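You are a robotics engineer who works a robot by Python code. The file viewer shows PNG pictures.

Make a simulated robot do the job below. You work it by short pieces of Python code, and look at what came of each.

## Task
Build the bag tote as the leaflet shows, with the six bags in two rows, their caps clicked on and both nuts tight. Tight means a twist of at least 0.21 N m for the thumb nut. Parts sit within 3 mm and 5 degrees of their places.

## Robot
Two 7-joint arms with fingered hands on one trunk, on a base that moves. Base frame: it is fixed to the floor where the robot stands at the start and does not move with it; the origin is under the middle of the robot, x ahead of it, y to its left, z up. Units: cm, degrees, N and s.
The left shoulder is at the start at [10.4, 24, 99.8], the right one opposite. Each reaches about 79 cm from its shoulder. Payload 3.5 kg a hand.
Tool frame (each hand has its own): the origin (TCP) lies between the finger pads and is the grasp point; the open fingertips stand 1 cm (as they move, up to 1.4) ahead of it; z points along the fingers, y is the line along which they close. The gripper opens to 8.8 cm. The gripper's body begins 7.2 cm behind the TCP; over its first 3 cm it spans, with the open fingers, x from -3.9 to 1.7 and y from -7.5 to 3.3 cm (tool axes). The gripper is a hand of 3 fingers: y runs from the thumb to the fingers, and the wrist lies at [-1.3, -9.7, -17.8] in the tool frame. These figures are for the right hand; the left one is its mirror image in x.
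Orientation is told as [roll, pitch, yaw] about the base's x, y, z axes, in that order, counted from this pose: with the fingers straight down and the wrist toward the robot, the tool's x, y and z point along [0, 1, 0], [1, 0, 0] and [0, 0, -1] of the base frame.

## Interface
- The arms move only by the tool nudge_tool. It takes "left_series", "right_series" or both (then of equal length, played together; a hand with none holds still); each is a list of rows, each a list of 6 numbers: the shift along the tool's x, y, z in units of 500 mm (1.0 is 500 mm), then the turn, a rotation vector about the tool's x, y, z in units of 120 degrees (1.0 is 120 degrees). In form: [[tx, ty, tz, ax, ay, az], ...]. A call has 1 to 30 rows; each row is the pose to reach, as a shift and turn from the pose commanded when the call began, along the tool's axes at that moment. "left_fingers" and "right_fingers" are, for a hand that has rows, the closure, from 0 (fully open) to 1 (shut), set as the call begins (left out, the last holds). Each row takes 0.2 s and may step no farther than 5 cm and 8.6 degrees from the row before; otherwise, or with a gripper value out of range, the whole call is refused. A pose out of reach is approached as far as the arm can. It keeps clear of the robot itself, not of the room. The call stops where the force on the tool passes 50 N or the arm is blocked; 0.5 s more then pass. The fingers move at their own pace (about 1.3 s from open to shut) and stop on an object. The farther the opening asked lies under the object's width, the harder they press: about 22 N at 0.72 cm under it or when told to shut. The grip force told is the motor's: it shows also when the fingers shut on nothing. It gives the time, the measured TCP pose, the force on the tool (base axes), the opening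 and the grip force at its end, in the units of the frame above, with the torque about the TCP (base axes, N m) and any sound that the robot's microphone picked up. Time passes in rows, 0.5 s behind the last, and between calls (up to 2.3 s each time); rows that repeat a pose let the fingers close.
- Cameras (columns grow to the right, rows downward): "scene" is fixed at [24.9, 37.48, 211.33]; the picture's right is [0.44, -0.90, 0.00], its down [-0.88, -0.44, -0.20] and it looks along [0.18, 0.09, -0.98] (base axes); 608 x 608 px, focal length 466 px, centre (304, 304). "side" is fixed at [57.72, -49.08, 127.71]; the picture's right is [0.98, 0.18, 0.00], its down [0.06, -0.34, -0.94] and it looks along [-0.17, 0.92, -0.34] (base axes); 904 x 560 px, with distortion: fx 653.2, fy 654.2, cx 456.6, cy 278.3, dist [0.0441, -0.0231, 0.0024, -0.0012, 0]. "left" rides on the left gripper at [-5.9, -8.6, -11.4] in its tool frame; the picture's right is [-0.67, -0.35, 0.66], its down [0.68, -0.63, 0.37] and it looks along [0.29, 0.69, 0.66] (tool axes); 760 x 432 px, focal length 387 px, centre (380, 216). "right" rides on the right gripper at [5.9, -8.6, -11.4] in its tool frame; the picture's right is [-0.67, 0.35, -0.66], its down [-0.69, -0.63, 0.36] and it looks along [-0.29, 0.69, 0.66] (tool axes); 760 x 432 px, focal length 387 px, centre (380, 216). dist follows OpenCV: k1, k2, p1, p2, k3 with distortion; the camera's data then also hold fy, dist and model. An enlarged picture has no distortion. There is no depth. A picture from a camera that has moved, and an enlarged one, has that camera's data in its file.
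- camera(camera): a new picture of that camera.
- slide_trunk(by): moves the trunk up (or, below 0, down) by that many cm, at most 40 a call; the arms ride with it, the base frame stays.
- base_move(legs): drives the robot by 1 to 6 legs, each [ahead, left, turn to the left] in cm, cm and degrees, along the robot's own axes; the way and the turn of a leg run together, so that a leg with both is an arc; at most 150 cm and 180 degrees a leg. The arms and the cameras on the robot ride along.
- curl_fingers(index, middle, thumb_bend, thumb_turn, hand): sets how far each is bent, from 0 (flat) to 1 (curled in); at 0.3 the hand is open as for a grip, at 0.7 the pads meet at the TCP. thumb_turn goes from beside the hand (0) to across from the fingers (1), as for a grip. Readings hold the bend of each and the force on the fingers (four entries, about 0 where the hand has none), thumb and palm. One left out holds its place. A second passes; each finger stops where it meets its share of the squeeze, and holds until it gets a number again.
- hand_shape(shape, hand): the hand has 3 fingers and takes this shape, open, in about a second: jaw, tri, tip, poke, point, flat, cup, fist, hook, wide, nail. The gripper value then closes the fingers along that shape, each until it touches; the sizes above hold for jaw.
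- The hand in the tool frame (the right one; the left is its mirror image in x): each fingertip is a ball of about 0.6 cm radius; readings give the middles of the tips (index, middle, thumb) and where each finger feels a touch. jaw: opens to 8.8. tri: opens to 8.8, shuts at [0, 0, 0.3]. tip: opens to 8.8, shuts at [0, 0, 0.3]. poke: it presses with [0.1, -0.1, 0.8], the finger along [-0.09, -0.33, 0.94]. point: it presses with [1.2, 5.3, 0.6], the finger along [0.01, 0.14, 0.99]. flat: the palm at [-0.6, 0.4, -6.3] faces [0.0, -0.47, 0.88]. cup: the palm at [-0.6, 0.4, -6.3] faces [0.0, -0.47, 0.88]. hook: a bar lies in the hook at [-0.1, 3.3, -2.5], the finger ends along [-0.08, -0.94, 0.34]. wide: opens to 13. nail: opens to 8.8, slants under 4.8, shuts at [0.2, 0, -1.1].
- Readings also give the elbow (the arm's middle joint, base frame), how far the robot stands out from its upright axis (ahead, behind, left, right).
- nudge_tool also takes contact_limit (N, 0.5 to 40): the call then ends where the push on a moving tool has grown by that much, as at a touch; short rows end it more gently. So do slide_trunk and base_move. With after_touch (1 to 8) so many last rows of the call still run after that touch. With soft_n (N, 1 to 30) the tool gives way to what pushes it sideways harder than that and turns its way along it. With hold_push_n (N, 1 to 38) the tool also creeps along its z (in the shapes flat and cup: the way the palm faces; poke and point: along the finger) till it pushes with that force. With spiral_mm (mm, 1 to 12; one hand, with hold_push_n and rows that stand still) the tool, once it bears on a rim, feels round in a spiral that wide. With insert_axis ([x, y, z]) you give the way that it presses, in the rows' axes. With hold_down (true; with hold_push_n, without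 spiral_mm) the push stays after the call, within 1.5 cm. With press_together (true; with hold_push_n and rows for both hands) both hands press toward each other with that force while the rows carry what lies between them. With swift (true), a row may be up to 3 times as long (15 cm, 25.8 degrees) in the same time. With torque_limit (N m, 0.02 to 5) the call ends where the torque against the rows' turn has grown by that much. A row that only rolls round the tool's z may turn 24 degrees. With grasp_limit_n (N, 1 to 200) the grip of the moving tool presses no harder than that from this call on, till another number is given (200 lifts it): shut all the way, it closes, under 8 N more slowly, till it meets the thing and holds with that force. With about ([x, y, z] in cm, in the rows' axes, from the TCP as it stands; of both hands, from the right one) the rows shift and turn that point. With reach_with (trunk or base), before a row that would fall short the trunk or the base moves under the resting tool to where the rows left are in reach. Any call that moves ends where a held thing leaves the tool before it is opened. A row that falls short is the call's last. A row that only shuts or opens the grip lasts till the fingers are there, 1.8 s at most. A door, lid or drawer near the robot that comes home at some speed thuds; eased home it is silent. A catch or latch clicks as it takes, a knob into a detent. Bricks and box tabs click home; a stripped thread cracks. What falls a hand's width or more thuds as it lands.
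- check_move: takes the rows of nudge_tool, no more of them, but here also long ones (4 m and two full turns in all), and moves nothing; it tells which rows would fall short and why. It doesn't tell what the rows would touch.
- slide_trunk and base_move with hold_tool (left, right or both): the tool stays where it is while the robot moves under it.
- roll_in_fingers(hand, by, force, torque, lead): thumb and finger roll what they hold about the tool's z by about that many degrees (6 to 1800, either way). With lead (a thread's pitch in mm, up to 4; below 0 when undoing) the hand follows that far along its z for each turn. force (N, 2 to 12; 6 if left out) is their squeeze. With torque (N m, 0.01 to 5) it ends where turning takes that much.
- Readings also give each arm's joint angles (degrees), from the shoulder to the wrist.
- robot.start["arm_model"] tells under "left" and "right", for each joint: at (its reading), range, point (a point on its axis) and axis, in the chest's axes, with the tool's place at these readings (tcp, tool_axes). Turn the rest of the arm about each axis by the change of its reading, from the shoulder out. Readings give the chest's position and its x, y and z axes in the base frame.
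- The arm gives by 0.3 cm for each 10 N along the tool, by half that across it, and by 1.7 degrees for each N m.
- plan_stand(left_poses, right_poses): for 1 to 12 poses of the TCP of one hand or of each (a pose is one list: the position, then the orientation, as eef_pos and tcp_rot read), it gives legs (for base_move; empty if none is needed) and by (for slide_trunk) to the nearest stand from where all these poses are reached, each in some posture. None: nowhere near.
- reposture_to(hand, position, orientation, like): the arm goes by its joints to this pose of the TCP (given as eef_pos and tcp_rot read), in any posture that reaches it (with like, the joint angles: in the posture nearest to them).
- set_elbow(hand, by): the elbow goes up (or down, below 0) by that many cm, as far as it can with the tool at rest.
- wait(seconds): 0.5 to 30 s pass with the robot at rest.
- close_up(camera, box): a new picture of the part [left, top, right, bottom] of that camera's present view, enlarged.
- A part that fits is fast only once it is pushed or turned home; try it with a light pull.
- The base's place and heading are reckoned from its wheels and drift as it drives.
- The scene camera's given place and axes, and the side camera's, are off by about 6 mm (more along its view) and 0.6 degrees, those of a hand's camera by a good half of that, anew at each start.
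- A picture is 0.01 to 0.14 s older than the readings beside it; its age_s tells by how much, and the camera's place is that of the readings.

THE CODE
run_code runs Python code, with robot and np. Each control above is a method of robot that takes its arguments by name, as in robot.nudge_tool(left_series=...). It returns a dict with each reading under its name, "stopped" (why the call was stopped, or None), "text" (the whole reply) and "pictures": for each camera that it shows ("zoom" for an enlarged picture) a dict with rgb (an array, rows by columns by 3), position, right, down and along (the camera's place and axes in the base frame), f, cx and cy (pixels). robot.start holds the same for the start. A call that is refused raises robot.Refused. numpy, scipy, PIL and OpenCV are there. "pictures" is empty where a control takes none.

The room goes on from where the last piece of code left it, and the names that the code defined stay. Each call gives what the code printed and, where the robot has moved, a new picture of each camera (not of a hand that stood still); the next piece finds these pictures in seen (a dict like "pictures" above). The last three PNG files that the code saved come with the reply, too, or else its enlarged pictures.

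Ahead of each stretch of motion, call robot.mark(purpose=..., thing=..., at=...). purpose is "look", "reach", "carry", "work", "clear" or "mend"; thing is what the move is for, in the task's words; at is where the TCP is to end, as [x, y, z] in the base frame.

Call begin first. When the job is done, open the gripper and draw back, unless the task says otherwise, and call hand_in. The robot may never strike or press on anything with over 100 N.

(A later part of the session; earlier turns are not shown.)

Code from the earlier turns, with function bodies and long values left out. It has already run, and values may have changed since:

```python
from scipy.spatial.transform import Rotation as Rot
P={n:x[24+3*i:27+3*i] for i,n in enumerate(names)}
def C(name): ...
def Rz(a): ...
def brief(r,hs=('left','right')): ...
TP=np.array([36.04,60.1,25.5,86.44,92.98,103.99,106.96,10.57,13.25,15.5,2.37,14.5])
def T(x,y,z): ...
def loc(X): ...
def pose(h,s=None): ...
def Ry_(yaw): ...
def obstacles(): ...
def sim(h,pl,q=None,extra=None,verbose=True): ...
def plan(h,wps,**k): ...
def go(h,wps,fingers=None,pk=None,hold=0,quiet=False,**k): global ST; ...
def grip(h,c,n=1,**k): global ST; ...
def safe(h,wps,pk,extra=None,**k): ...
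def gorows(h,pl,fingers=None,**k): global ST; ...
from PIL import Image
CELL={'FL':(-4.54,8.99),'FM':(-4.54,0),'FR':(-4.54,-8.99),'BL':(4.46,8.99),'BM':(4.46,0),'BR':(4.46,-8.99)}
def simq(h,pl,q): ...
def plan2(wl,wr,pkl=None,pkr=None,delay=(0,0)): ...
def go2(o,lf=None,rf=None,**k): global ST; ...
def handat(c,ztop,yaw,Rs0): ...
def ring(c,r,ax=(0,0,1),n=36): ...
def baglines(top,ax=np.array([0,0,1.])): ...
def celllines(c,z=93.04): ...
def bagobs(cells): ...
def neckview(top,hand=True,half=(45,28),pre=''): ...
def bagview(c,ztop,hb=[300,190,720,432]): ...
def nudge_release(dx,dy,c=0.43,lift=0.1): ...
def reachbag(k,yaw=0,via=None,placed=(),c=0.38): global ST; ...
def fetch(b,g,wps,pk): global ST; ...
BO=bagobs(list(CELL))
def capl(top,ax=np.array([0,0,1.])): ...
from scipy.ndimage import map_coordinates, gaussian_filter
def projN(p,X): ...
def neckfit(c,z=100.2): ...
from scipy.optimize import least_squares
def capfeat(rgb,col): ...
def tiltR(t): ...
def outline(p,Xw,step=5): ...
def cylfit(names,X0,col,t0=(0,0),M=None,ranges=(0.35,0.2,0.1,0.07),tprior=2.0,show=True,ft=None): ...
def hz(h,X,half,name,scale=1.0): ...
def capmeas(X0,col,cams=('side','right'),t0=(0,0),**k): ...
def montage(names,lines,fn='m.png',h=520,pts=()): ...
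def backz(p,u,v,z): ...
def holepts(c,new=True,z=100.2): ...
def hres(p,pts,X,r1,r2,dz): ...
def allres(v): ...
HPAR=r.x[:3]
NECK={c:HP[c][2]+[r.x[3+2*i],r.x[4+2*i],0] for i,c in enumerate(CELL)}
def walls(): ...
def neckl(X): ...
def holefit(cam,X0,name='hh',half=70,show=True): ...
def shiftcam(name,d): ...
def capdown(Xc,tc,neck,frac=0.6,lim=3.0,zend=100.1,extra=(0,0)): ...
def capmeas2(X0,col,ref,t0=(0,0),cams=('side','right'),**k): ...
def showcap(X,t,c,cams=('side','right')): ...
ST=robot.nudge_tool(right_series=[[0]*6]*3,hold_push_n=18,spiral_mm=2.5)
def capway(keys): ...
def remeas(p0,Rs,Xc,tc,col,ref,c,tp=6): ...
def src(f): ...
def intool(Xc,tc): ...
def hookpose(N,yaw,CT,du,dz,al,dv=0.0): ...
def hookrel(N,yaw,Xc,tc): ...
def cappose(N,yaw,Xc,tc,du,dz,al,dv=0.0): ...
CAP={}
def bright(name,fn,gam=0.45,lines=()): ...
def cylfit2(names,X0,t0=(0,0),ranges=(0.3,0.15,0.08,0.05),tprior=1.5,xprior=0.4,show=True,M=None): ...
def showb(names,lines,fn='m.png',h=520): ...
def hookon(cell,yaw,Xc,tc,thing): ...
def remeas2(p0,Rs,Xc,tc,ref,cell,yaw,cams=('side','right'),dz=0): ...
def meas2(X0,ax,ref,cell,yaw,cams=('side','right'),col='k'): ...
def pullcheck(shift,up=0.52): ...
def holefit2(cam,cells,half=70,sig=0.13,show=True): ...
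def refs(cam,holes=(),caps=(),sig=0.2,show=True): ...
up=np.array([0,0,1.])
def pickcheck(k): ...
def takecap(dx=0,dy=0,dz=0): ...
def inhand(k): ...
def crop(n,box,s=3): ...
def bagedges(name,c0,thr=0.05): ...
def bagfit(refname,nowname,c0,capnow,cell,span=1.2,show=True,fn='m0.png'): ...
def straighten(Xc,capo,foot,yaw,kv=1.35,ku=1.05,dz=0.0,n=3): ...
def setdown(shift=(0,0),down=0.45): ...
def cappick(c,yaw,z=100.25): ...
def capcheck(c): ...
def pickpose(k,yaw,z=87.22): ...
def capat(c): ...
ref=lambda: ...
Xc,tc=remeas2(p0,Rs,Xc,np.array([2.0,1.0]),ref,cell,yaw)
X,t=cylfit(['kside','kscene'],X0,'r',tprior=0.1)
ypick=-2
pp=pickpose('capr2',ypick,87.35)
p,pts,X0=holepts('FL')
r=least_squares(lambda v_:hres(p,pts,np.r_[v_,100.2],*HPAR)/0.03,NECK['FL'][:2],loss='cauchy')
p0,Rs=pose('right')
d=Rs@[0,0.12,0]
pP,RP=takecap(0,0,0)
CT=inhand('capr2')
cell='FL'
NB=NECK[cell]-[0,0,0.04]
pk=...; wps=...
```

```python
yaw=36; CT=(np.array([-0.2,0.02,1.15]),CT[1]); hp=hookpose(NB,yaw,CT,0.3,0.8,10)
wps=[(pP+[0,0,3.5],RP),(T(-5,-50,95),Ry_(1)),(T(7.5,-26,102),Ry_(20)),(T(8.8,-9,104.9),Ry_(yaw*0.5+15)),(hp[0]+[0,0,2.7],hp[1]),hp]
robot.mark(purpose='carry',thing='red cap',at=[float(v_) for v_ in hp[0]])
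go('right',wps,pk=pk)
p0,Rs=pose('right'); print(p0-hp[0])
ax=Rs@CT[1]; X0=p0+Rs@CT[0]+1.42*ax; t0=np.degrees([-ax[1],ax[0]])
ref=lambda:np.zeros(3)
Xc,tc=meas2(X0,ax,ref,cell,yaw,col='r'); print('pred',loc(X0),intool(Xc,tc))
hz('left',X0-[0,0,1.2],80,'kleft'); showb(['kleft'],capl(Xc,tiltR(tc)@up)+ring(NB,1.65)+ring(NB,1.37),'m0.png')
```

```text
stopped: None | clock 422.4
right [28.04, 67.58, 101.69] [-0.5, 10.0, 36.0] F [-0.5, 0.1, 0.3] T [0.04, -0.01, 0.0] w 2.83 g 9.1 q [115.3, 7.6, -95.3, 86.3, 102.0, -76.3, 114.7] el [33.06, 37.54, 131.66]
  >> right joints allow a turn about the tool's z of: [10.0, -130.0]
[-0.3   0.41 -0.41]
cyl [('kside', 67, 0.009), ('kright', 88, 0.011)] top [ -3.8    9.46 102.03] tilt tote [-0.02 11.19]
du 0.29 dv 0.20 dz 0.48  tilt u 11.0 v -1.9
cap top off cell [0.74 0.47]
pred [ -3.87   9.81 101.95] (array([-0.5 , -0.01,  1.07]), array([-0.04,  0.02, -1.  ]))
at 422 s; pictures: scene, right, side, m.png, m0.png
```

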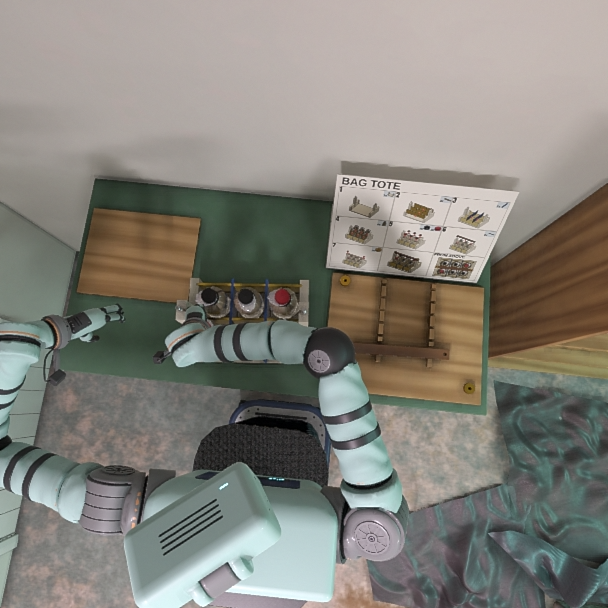

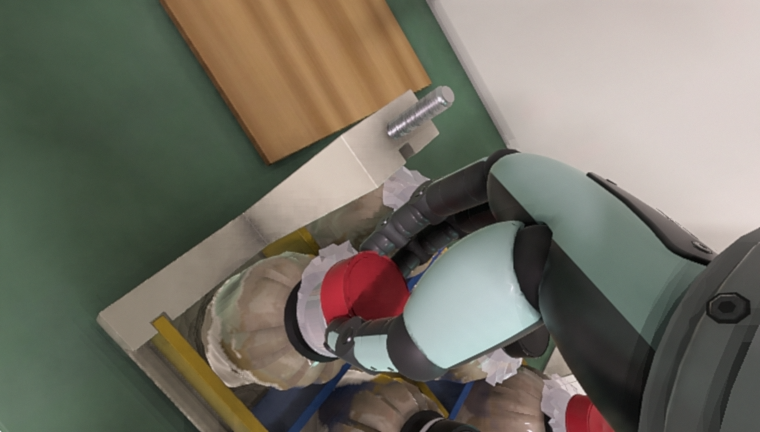

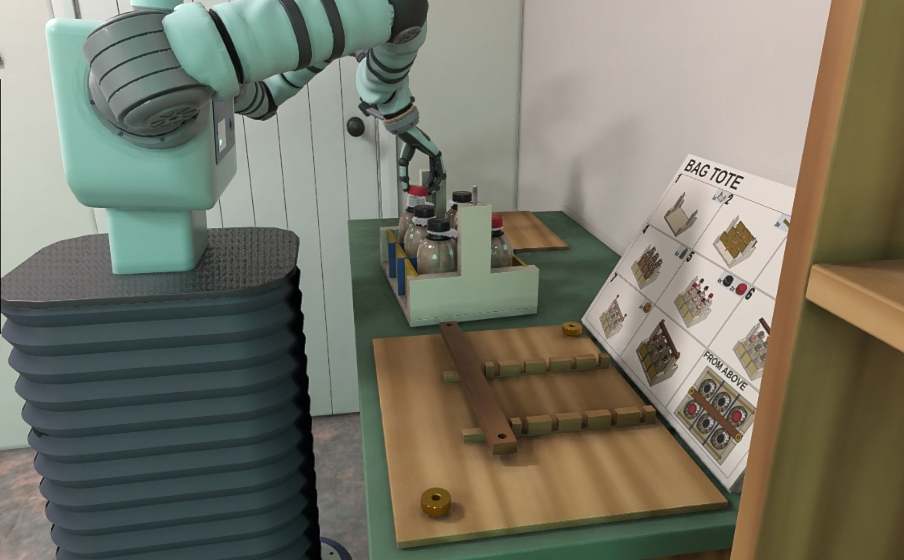

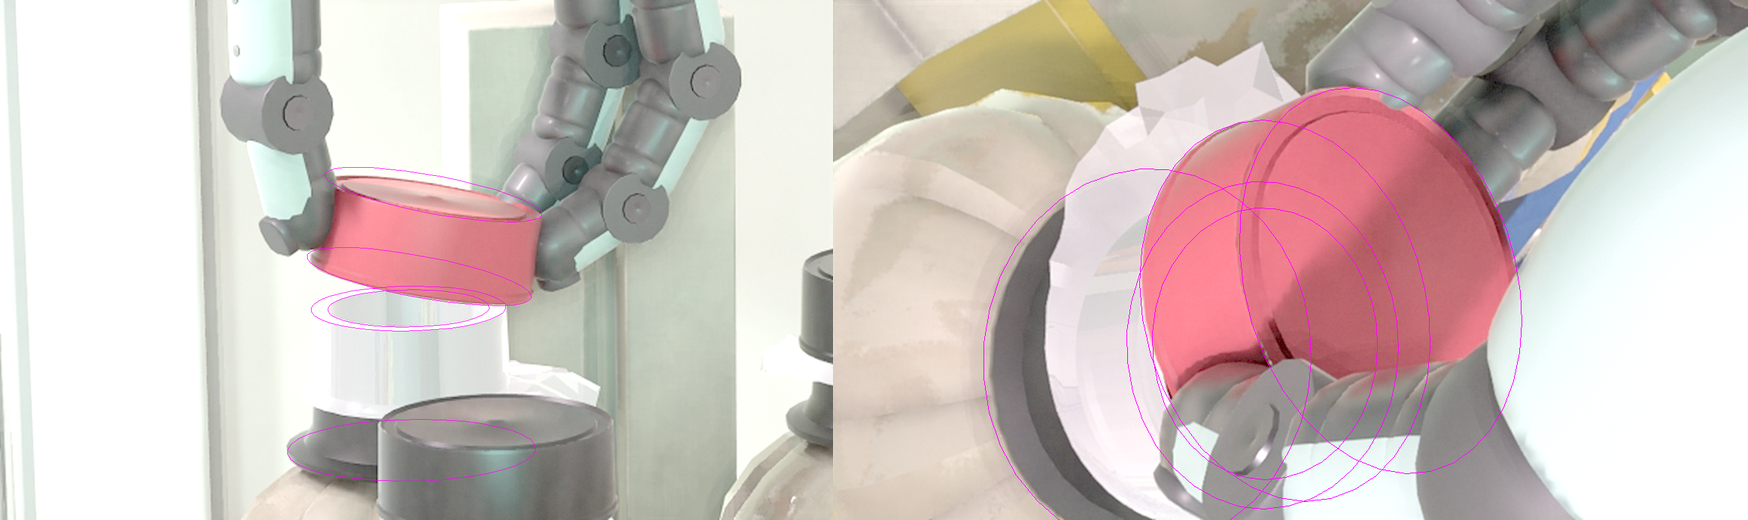

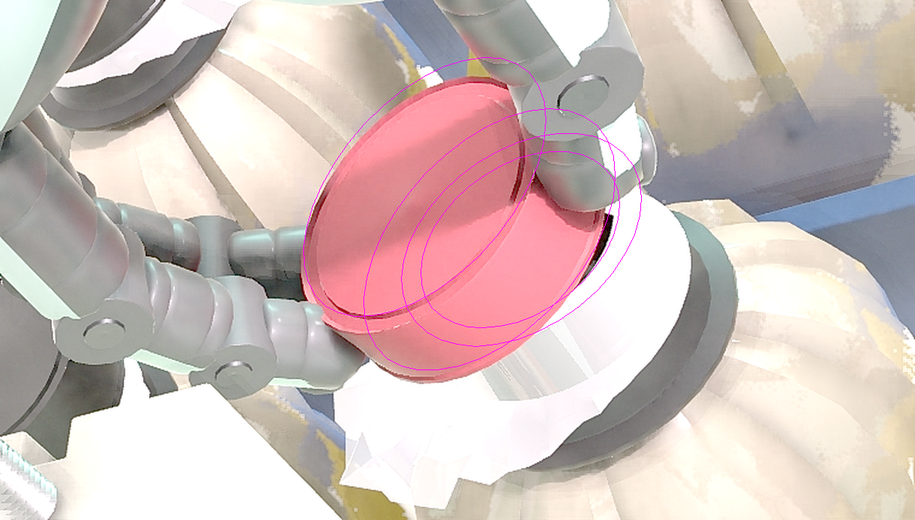

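```python
def flangefit(name,nk):
    p=C(name); F=gaussian_filter(np.log(p['rgb'].astype(float).mean(2)+6),1.1); X=nk-[0,0,2.5]; d=np.zeros(3); sc=p['f']/((X-p['position'])@p['along'])
    for rg in (0.25,0.1):
        obs=[]
        for a in np.linspace(0,2*np.pi,160,endpoint=False):
            e=np.array([np.cos(a),np.sin(a),0]); m=X+2.12*e; u_=np.array(projN(p,m+d)); tg=np.array(projN(p,m+d+0.01*np.array([-e[1],e[0],0])))-u_; n=np.array([tg[1],-tg[0]]); n/=np.linalg.norm(n)
            if n@(np.array(projN(p,m+d+0.01*e))-u_)<0: n=-n
            if e@(p['position']-X)<0.1*np.linalg.norm((p['position']-X)[:2]): continue
            s=np.linspace(-rg,rg,41)*sc; q=u_+s[:,None]*n
            if q.min()<1 or q[:,0].max()>F.shape[1]-2 or q[:,1].max()>F.shape[0]-2: continue
            f=map_coordinates(F,[q[:,1],q[:,0]],order=1); g=np.gradient(f); i=np.argmax(g)
            if 2<i<38 and f[max(0,i-8)]<np.log(50) and f[min(40,i+8)]-f[max(0,i-8)]>0.4: obs.append((m,u_+s[i]*n,n))
        Mm,Uo,Nn=[np.array(a) for a in zip(*obs)]
        def res(v_):
            r=((np.stack(projN(p,Mm+v_),1)-Uo)*Nn).sum(1)/sc/0.03; return np.r_[np.sign(r)*np.sqrt(np.log1p(r*r))*0.25,v_/0.13]
        d=least_squares(res,d).x
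    print('flange',len(obs),'seen minus known',(d@Rz(TP[2])).round(2)); return d
hz('right',NECK[cell]-[0,0,2],120,'hh'); d=flangefit('hh',NECK[cell])
Xc,tc=meas2(Xc,ax,lambda:d,cell,yaw,col='k')
hz('left',NECK[cell]-[0,0,1.2],80,'kleft'); dl=flangefit('kleft',NECK[cell]); shiftcam('kleft',dl)
X,t=cylfit2(['kside','kright','kleft'],Xc,t0,ranges=(0.15,0.08,0.05)); hookrel(NB,yaw,X,t)
showb(['kleft'],capl(X,tiltR(t)@up)+ring(NB,1.65)+ring(NB,1.37)+ring(NB-[0,0,2.46],2.12),'m0.png')
```

```text
flange 63 seen minus known [ 0.03 -0.08  0.03]
cyl2 [('kside', 102, 0.01), ('kright', 94, 0.009)] top [ -3.78   9.56 101.95] tilt tote [-1.73 10.71]
du 0.33 dv 0.26 dz 0.40  tilt u 10.8 v -0.1
cap top off cell [0.76 0.57]
flange 33 seen minus known [ 0.06  0.05 -0.01]
cyl2 [('kside', 104, 0.009), ('kright', 97, 0.008), ('kleft', 99, 0.011)] top [ -3.77   9.56 101.95] tilt tote [-1.74 10.67]
du 0.33 dv 0.25 dz 0.40  tilt u 10.7 v -0.1
at 422 s; pictures: m.png, m0.png
```

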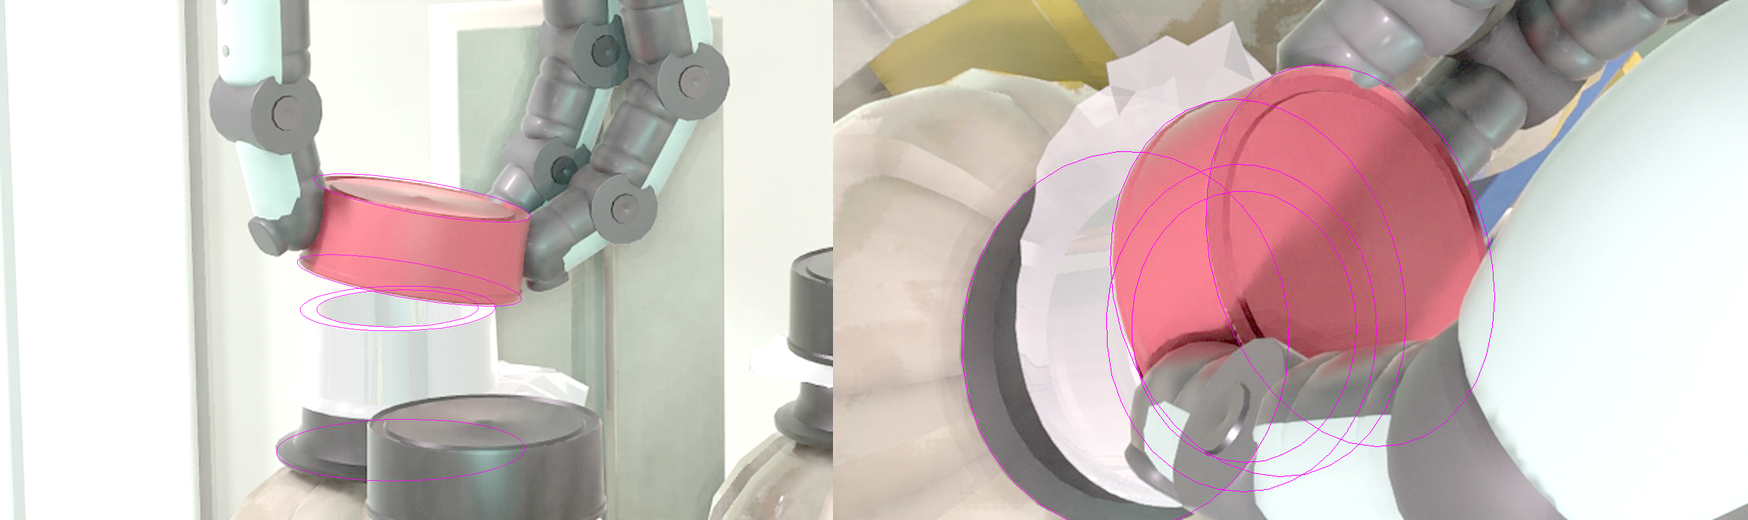

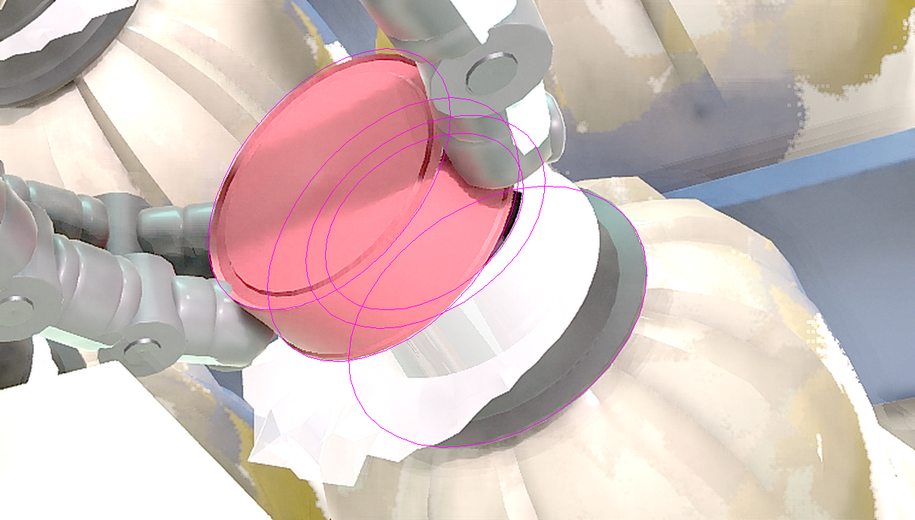

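```python
Xc,tc=X,t; p0,Rs=pose('right')
pl=[cappose(NB,yaw,Xc,tc,0.33,0.34,10.5,0.12),cappose(NB,yaw,Xc,tc,0.33,0.2,10.5,0.06)]
robot.mark(purpose='work',thing='red cap',at=[float(v_) for v_ in pl[-1][0]-[0,0,1.3]])
gorows('right',pl); brief(ST,('right',))
def meas3(X0,t0):
    hz('right',NECK[cell]-[0,0,2],120,'hh'); 
    hz('side',X0-[0,0,1.2],38,'kside'); hz('right',X0-[0,0,1.2],110,'kright'); hz('left',NECK[cell]-[0,0,1.2],80,'kleft'); shiftcam('kleft',dl)
    X,t=cylfit2(['kside','kleft'],X0,t0); hookrel(NB,yaw,X,t); print('cap top off cell',(loc(X)[:2]-CELL[cell]).round(2))
    showb(['kside','kleft'],capl(X,tiltR(t)@up)+ring(NB,1.65)+ring(NB,1.37)+ring(NB-[0,0,2.46],2.12)); return X,t
Xc,tc=meas3(Xc+pl[-1][0]-p0,tc)
```

```text
stopped: None | clock 423.3
right [28.29, 67.08, 101.54] [-0.5, 10.0, 36.0] F [0.1, 0.2, 0.4] T [-0.01, 0.0, -0.03] w 2.83 g 8.7 q [115.1, 8.0, -95.5, 87.1, 101.6, -76.1, 115.0] el [33.09, 37.31, 131.76]
  >> right joints allow a turn about the tool's z of: [10.0, -130.0]
cyl2 [('kside', 101, 0.005), ('kleft', 95, 0.006)] top [ -3.81   9.25 101.8 ] tilt tote [-1.75 10.62]
du 0.24 dv -0.05 dz 0.25  tilt u 10.7 v -0.1
cap top off cell [0.73 0.26]
at 423 s; pictures: scene, right, side, m.png
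```

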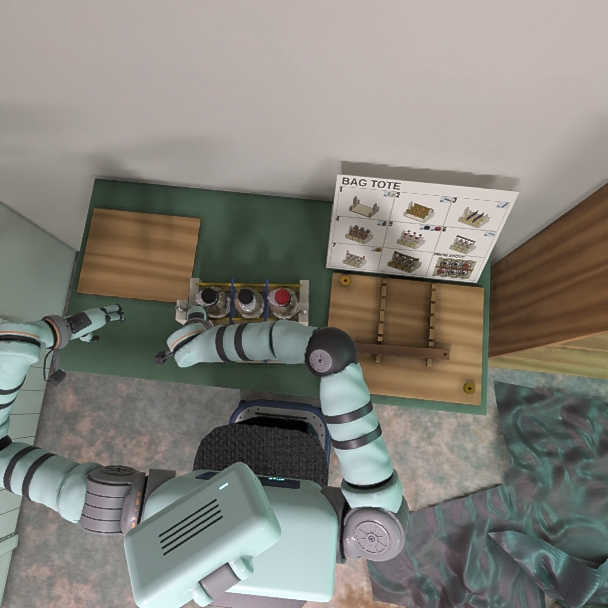

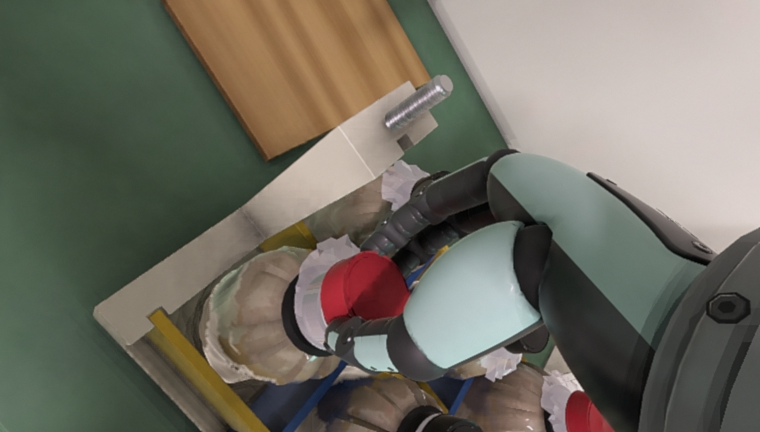

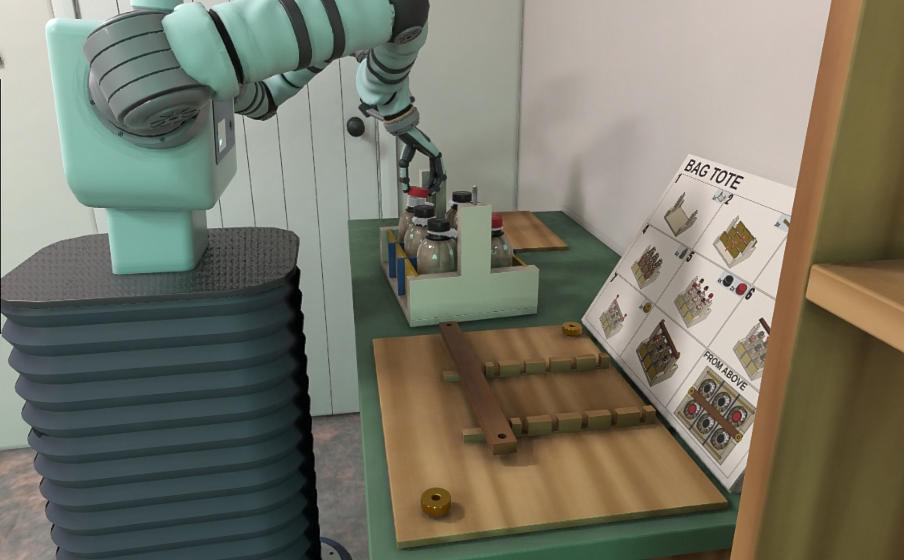

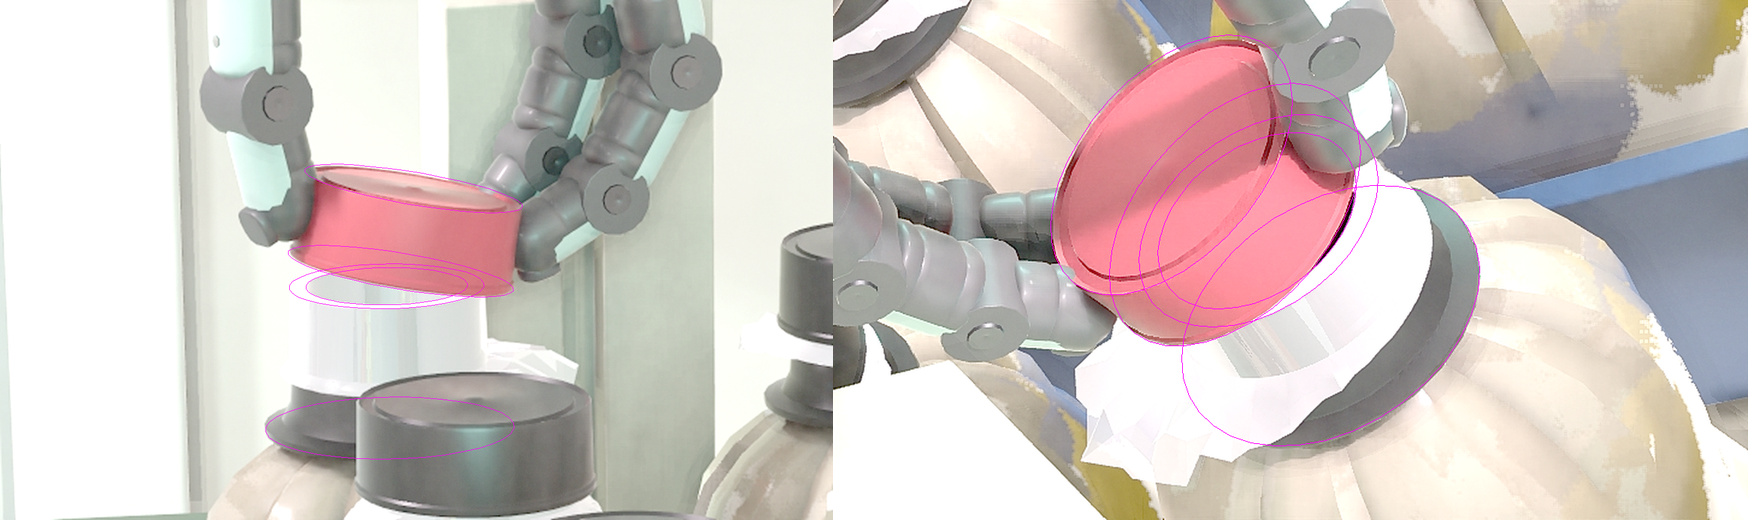

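```python
p0,Rs=pose('right')
seq=[(0.24,0.1,10.5),(0.08,0.04,10.5),(-0.1,0.03,10.5),(-0.22,0.0,10.3),(-0.23,-0.19,7.3),(-0.22,-0.38,4.3),(-0.18,-0.58,1.3),(-0.1,-0.8,0.3),(-0.04,-1.05,0.3),(-0.04,-1.25,0.3),(-0.04,-1.45,0.3)]
pl=[cappose(NB,yaw,Xc,tc,*s,-0.02) for s in seq]
gorows('right',pl,contact_limit=5); brief(ST,('right',)); print('read minus asked',pose('right')[0]-pl[-1][0])
p1,R1=pose('right'); Rq=R1@Rs.T; ax=Rq@tiltR(tc)@up
Xc,tc=meas3(p1+Rq@(Xc-p0),np.degrees([-ax[1],ax[0]]))
hz('scene',T(*CELL[cell],93),38,'bstand'); hz('left',T(*CELL[cell],92),130,'lstand'); shiftcam('lstand',dl); montage(['bFL','bstand','lstand'],[],'m0.png',h=480)
```

```text
stopped: stopped in row 11 (right hand): the force on the tool changed by as much as was asked; the commanded pose now lies on the row's line, as far along as the tool got | clock 426.2
right [28.0, 66.99, 100.12] [-0.9, -0.6, 36.1] F [0.4, -0.1, 0.3] T [0.0, 0.01, 0.06] w 2.83 g 8.9 q [117.6, 6.3, -100.2, 94.3, 88.0, -76.1, 130.7] el [32.21, 38.13, 132.19]
  >> right joints allow a turn about the tool's z of: [10.0, -60.0] | heard: snap | stopped in row 11 (right hand): the force on the tool changed by as much as was asked; the commanded pose now lies on the row's line, as far along as the tool got
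read minus asked [0.13 0.18 0.27]
cyl2 [('kside', 119, 0.006), ('kleft', 103, 0.01)] top [ -4.15   9.15 100.49] tilt tote [0.36 0.48]
du 0.15 dv -0.08 dz -1.09  tilt u 0.4 v -0.4
cap top off cell [0.39 0.16]
at 426 s; pictures: scene, right, side, m.png, m0.png
```

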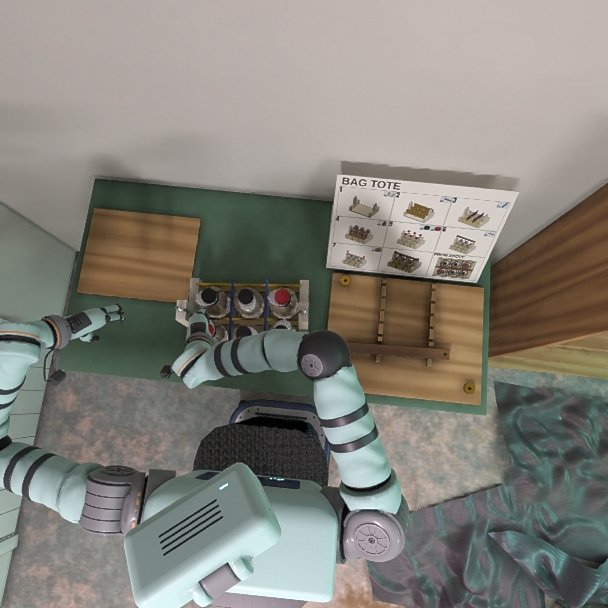

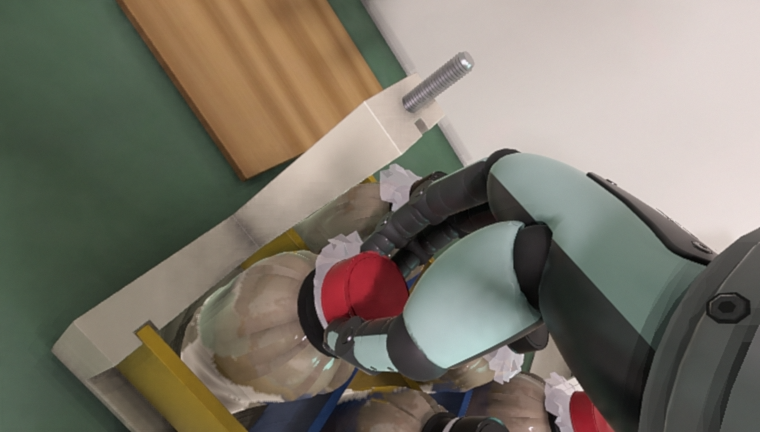

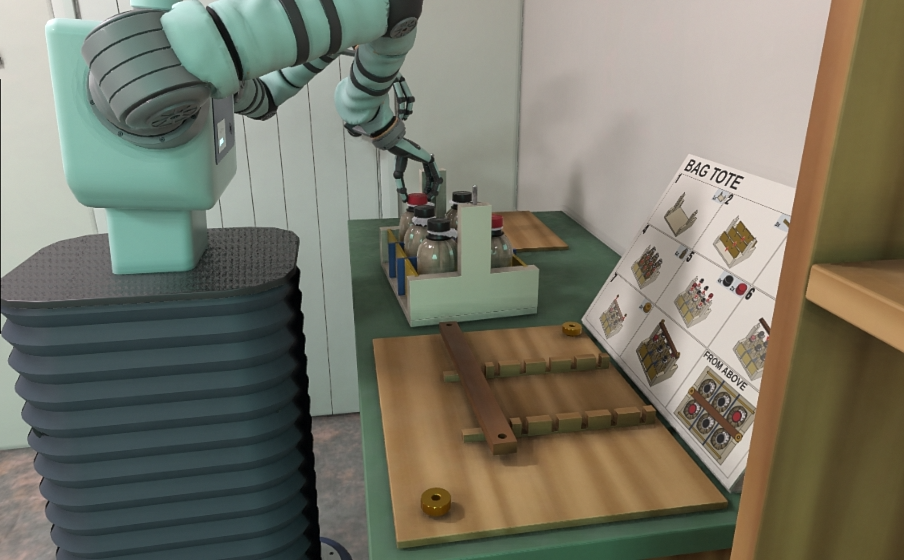

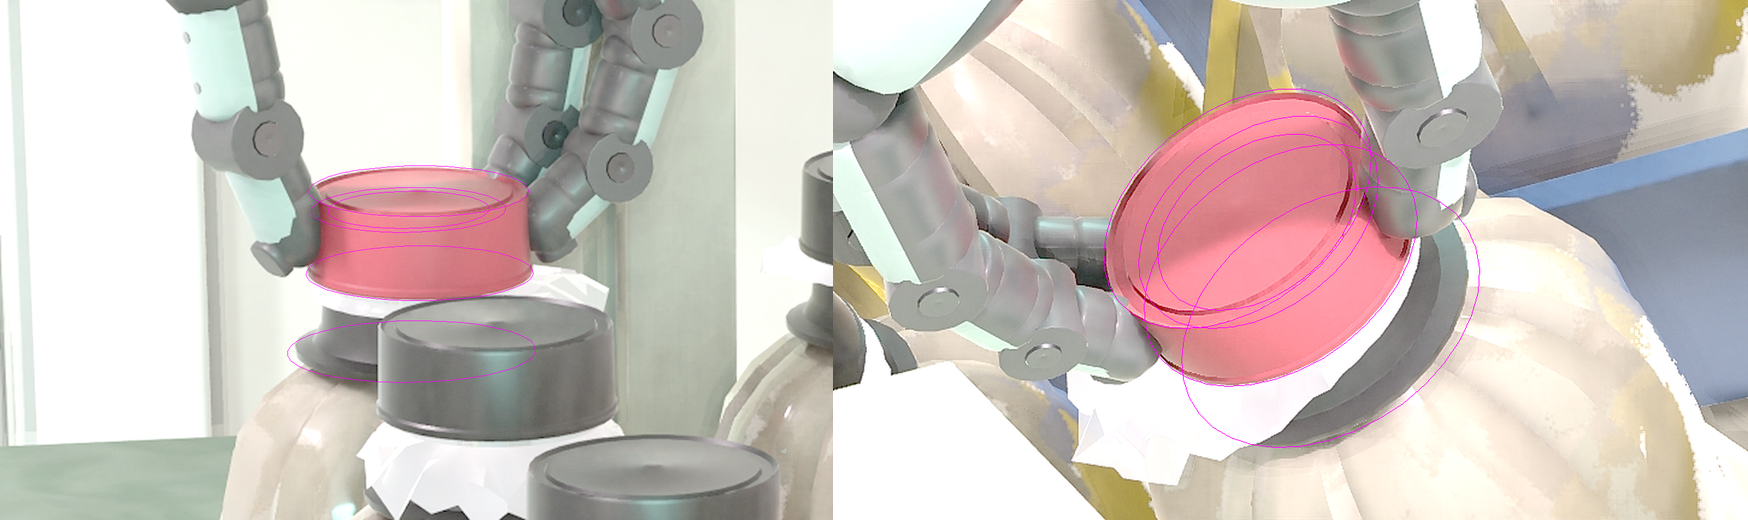

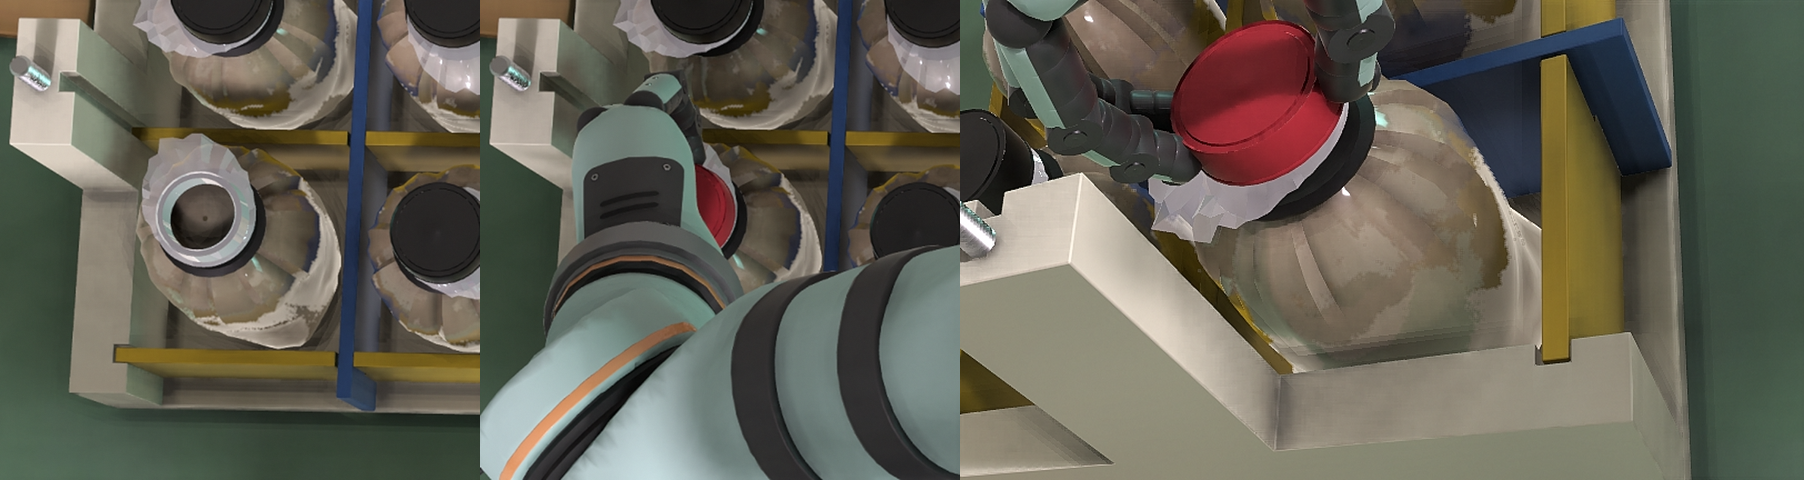

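```python
def pull2(Xc,shift,yaw,roll=0.25,up_=0.45):
    p0,Rs=pose('right'); d=Rz(TP[2])@np.r_[shift,0]; u=np.array([np.cos(np.radians(yaw)),np.sin(np.radians(yaw)),0]); v=np.cross([0,0,1],u)
    w=np.cross(-roll*1.55*v,[0,0,1])/13.4; piv=Xc-[0,0,0.6]; pl=[]
    for s,z in ((0.1,0.6),(0.6,1),(1,1),(1,1)):
        Rq=Rot.from_rotvec(w*max(s,0.4*z)).as_matrix(); pl.append((piv+d*s+[0,0,up_*z]+Rq@(p0-piv),Rq@Rs))
    gorows('right',pl); brief(ST,('right',)); return p0,Rs
p0,Rs=pull2(Xc,(-0.28,-0.12),yaw,0.22,0.45)
Xc,tc=meas3(Xc+Rz(TP[2])@[-0.35,-0.15,0.25],np.zeros(2))
hz('scene',T(*CELL[cell],93),38,'bnow'); foot,capo=bagfit('bFL','bnow',NECK['FL'],Xc,'FL'); print(foot,capo)
```

```text
stopped: None | clock 427.5
right [27.83, 66.46, 100.61] [-1.9, -0.8, 36.1] F [0.2, -0.5, -2.2] T [-0.02, 0.06, -0.02] w 2.79 g 8.7 q [118.7, 6.4, -100.1, 95.3, 89.2, -77.3, 131.2] el [31.82, 38.01, 133.06]
  >> right joints allow a turn about the tool's z of: [10.0, -150.0]
cyl2 [('kside', 119, 0.005), ('kleft', 101, 0.009)] top [ -4.44   8.89 100.78] tilt tote [0.89 0.12]
du -0.17 dv -0.27 dz -0.80  tilt u -0.0 v -0.9
cap top off cell [ 0.1 -0.1]
foot off [0.08 0.16] refined [ 0.15  0.23  0.   -0.04 -0.1 ] score 0.355 0.368 median 0.078 1180
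[0.15 0.23] [ 0.06 -0.2 ]
at 428 s; pictures: scene, right, side, m.png, m0.png
```

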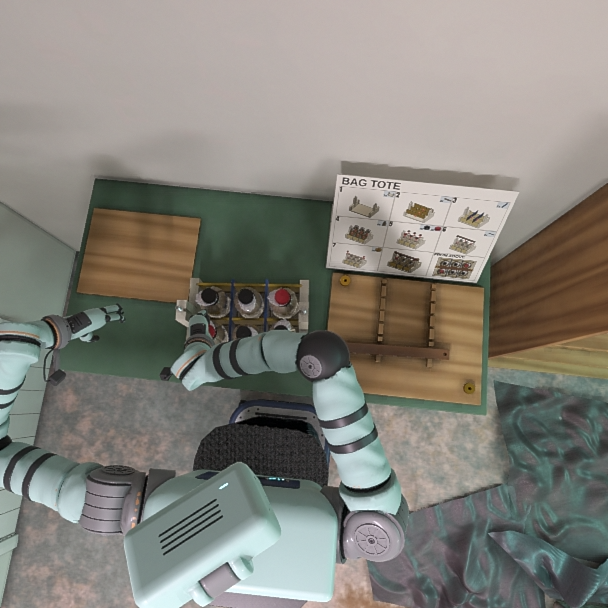

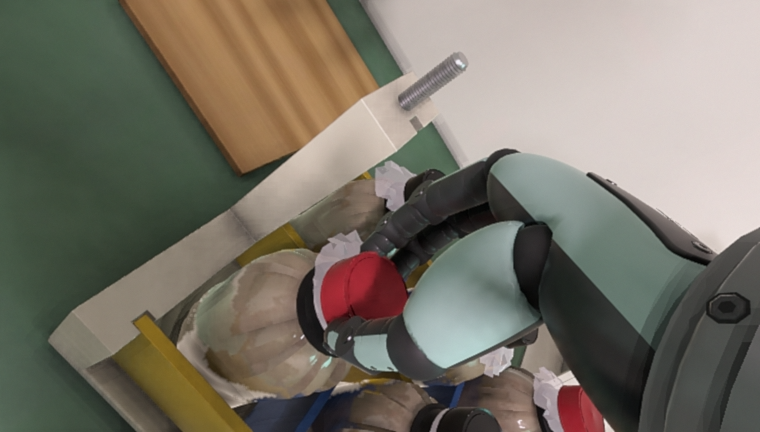

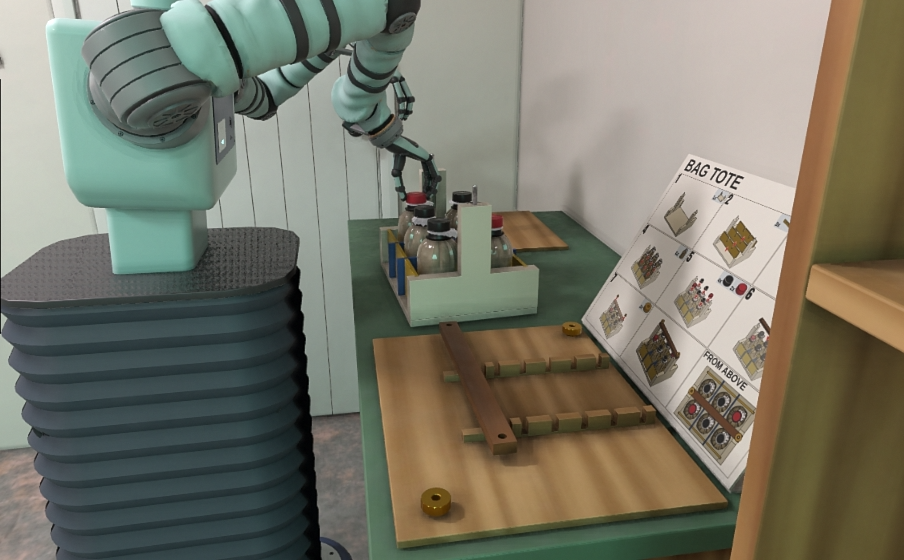

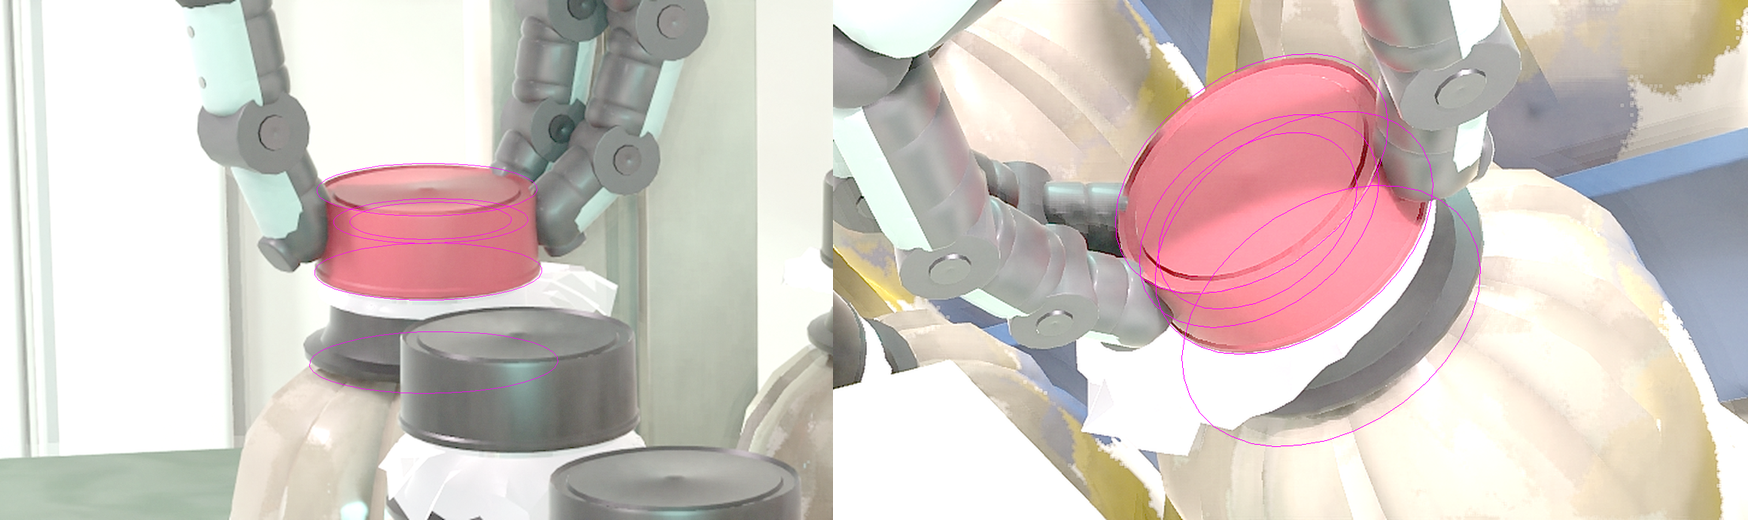

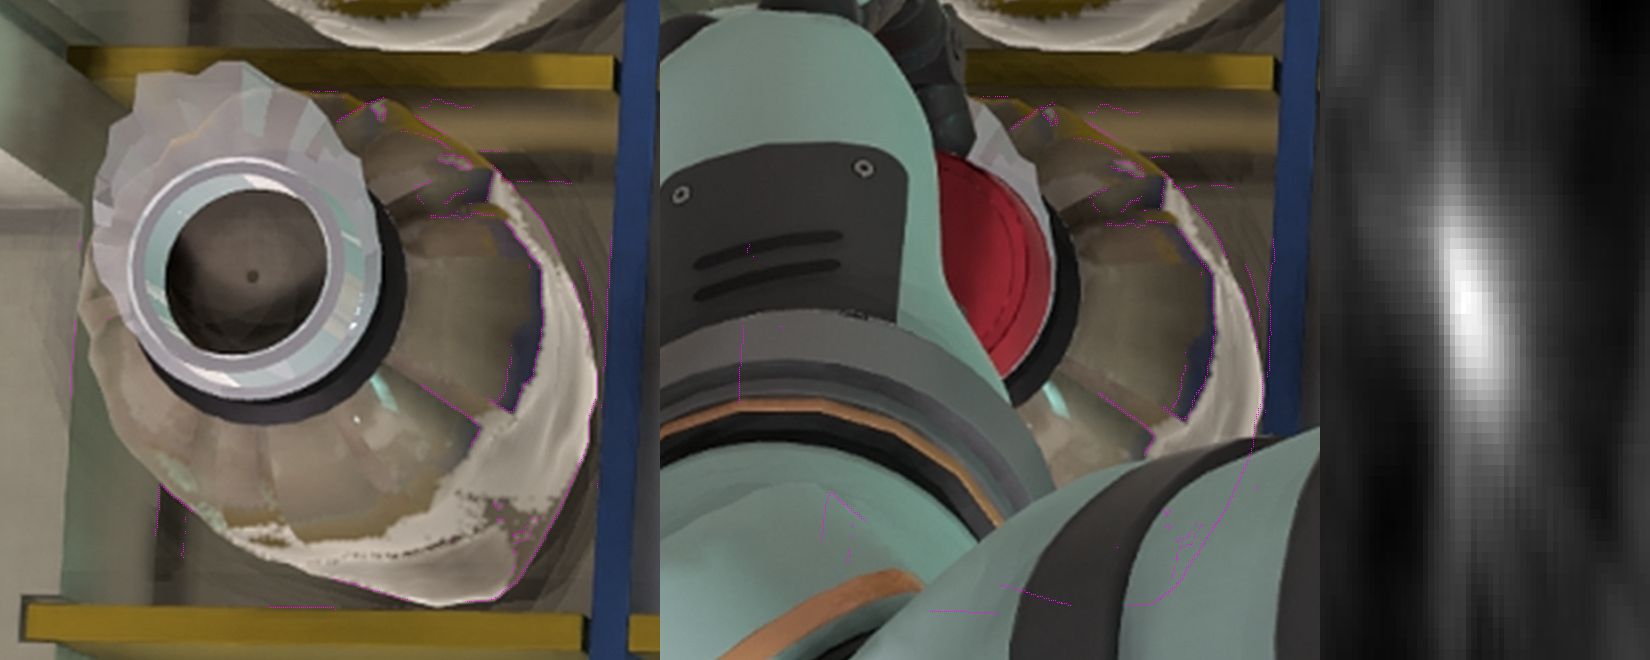

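```python
p0,Rs=pose('right'); pl=straighten(Xc,(0.06,-0.05),np.array([0.1,0.18]),yaw,kv=1.55,ku=1.0,n=2)
pl+=[(pl[-1][0]-[0,0,0.25],pl[-1][1]),(pl[-1][0]-[0,0,0.48],pl[-1][1])]
gorows('right',pl); brief(ST,('right',))
Xc,tc=meas3(Xc+Rz(TP[2])@[-0.06,0.06,-0.3],np.zeros(2))
hz('scene',T(*CELL[cell],93),38,'bnow'); foot,capo=bagfit('bFL','bnow',NECK['FL'],Xc,'FL'); print(foot,capo)
p0,Rs=pose('right')
for y2 in (36,50):
    pp=cappick('FM',y2,100.2); wps=[(p0+[0,0,3.2],Rs),(pp[0]+[0,0,3.2],pp[1]),pp]; pk=dict(blend=[2,2],vmax=3.0,vend=0.3,vstart=0.4,acc=0.9)
    print('--',y2); safe('right',wps,pk,extra=BO,open_=5.1)
```

```text
stopped: None | clock 428.9
right [27.57, 66.57, 100.03] [-3.3, -0.3, 36.0] F [-0.3, -0.6, 1.0] T [-0.02, 0.04, -0.02] w 2.88 g 8.7 q [118.8, 4.9, -100.4, 93.8, 90.5, -78.1, 130.3] el [31.5, 38.92, 132.64]
  >> right joints allow a turn about the tool's z of: [0.0, -150.0]
cyl2 [('kside', 117, 0.008), ('kleft', 106, 0.011)] top [ -4.73   8.96 100.48] tilt tote [-0.14 -0.08]
du -0.45 dv -0.18 dz -1.10  tilt u -0.1 v 0.2
cap top off cell [-0.19 -0.03]
foot off [-0.28 -0.2 ] refined [-0.26 -0.22  0.13 -0.02  0.02] score 0.305 0.301 median 0.089 1180
[-0.26 -0.22] [-0.21 -0.01]
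-- 36
9 rows
sim q [107.  24. -96. 113.  80. -85. 133.] margin 28 err 0.0 elbow uv [ 47.  14. 130.] {('palm', 'postL'): np.float64(2.5), ('palm', 'bagFM'): np.float64(3.8)}
hand clearance {('th', 'bagFL'): 0.9, ('th', 'bagFM'): 1.0, ('fi', 'postL'): 2.1, ('fi', 'bagFL'): -0.2, ('fi', 'bagFM'): -0.3, ('fi', 'bagBL'): 3.0, ('fi', 'bagBM'): 3.1, ('fi2', 'postL'): 1.9, ('fi2', 'bagFL'): 2.2, ('fi2', 'bagFM'): 1.5, ('fi2', 'bagBM'): 3.5}
-- 50
9 rows
sim q [102.  28. -93. 115.  73. -77. 115.] margin 28 err 0.0 elbow uv [ 47.  11. 128.] {('palm', 'postL'): np.float64(2.5), ('palm', 'bagFM'): np.float64(3.8)}
hand clearance {('th', 'bagFL'): 0.9, ('th', 'bagFM'): 0.9, ('th2', 'bagFM'): 3.5, ('fi', 'postL'): 2.1, ('fi', 'bagFL'): -0.2, ('fi', 'bagFM'): -0.3, ('fi', 'bagBL'): 3.0, ('fi', 'bagBM'): 3.3, ('fi2', 'postL'): 1.9, ('fi2', 'bagFL'): 2.2, ('fi2', 'bagFM'): 1.6}
at 429 s; pictures: scene, right, side, m.png, m0.png
```

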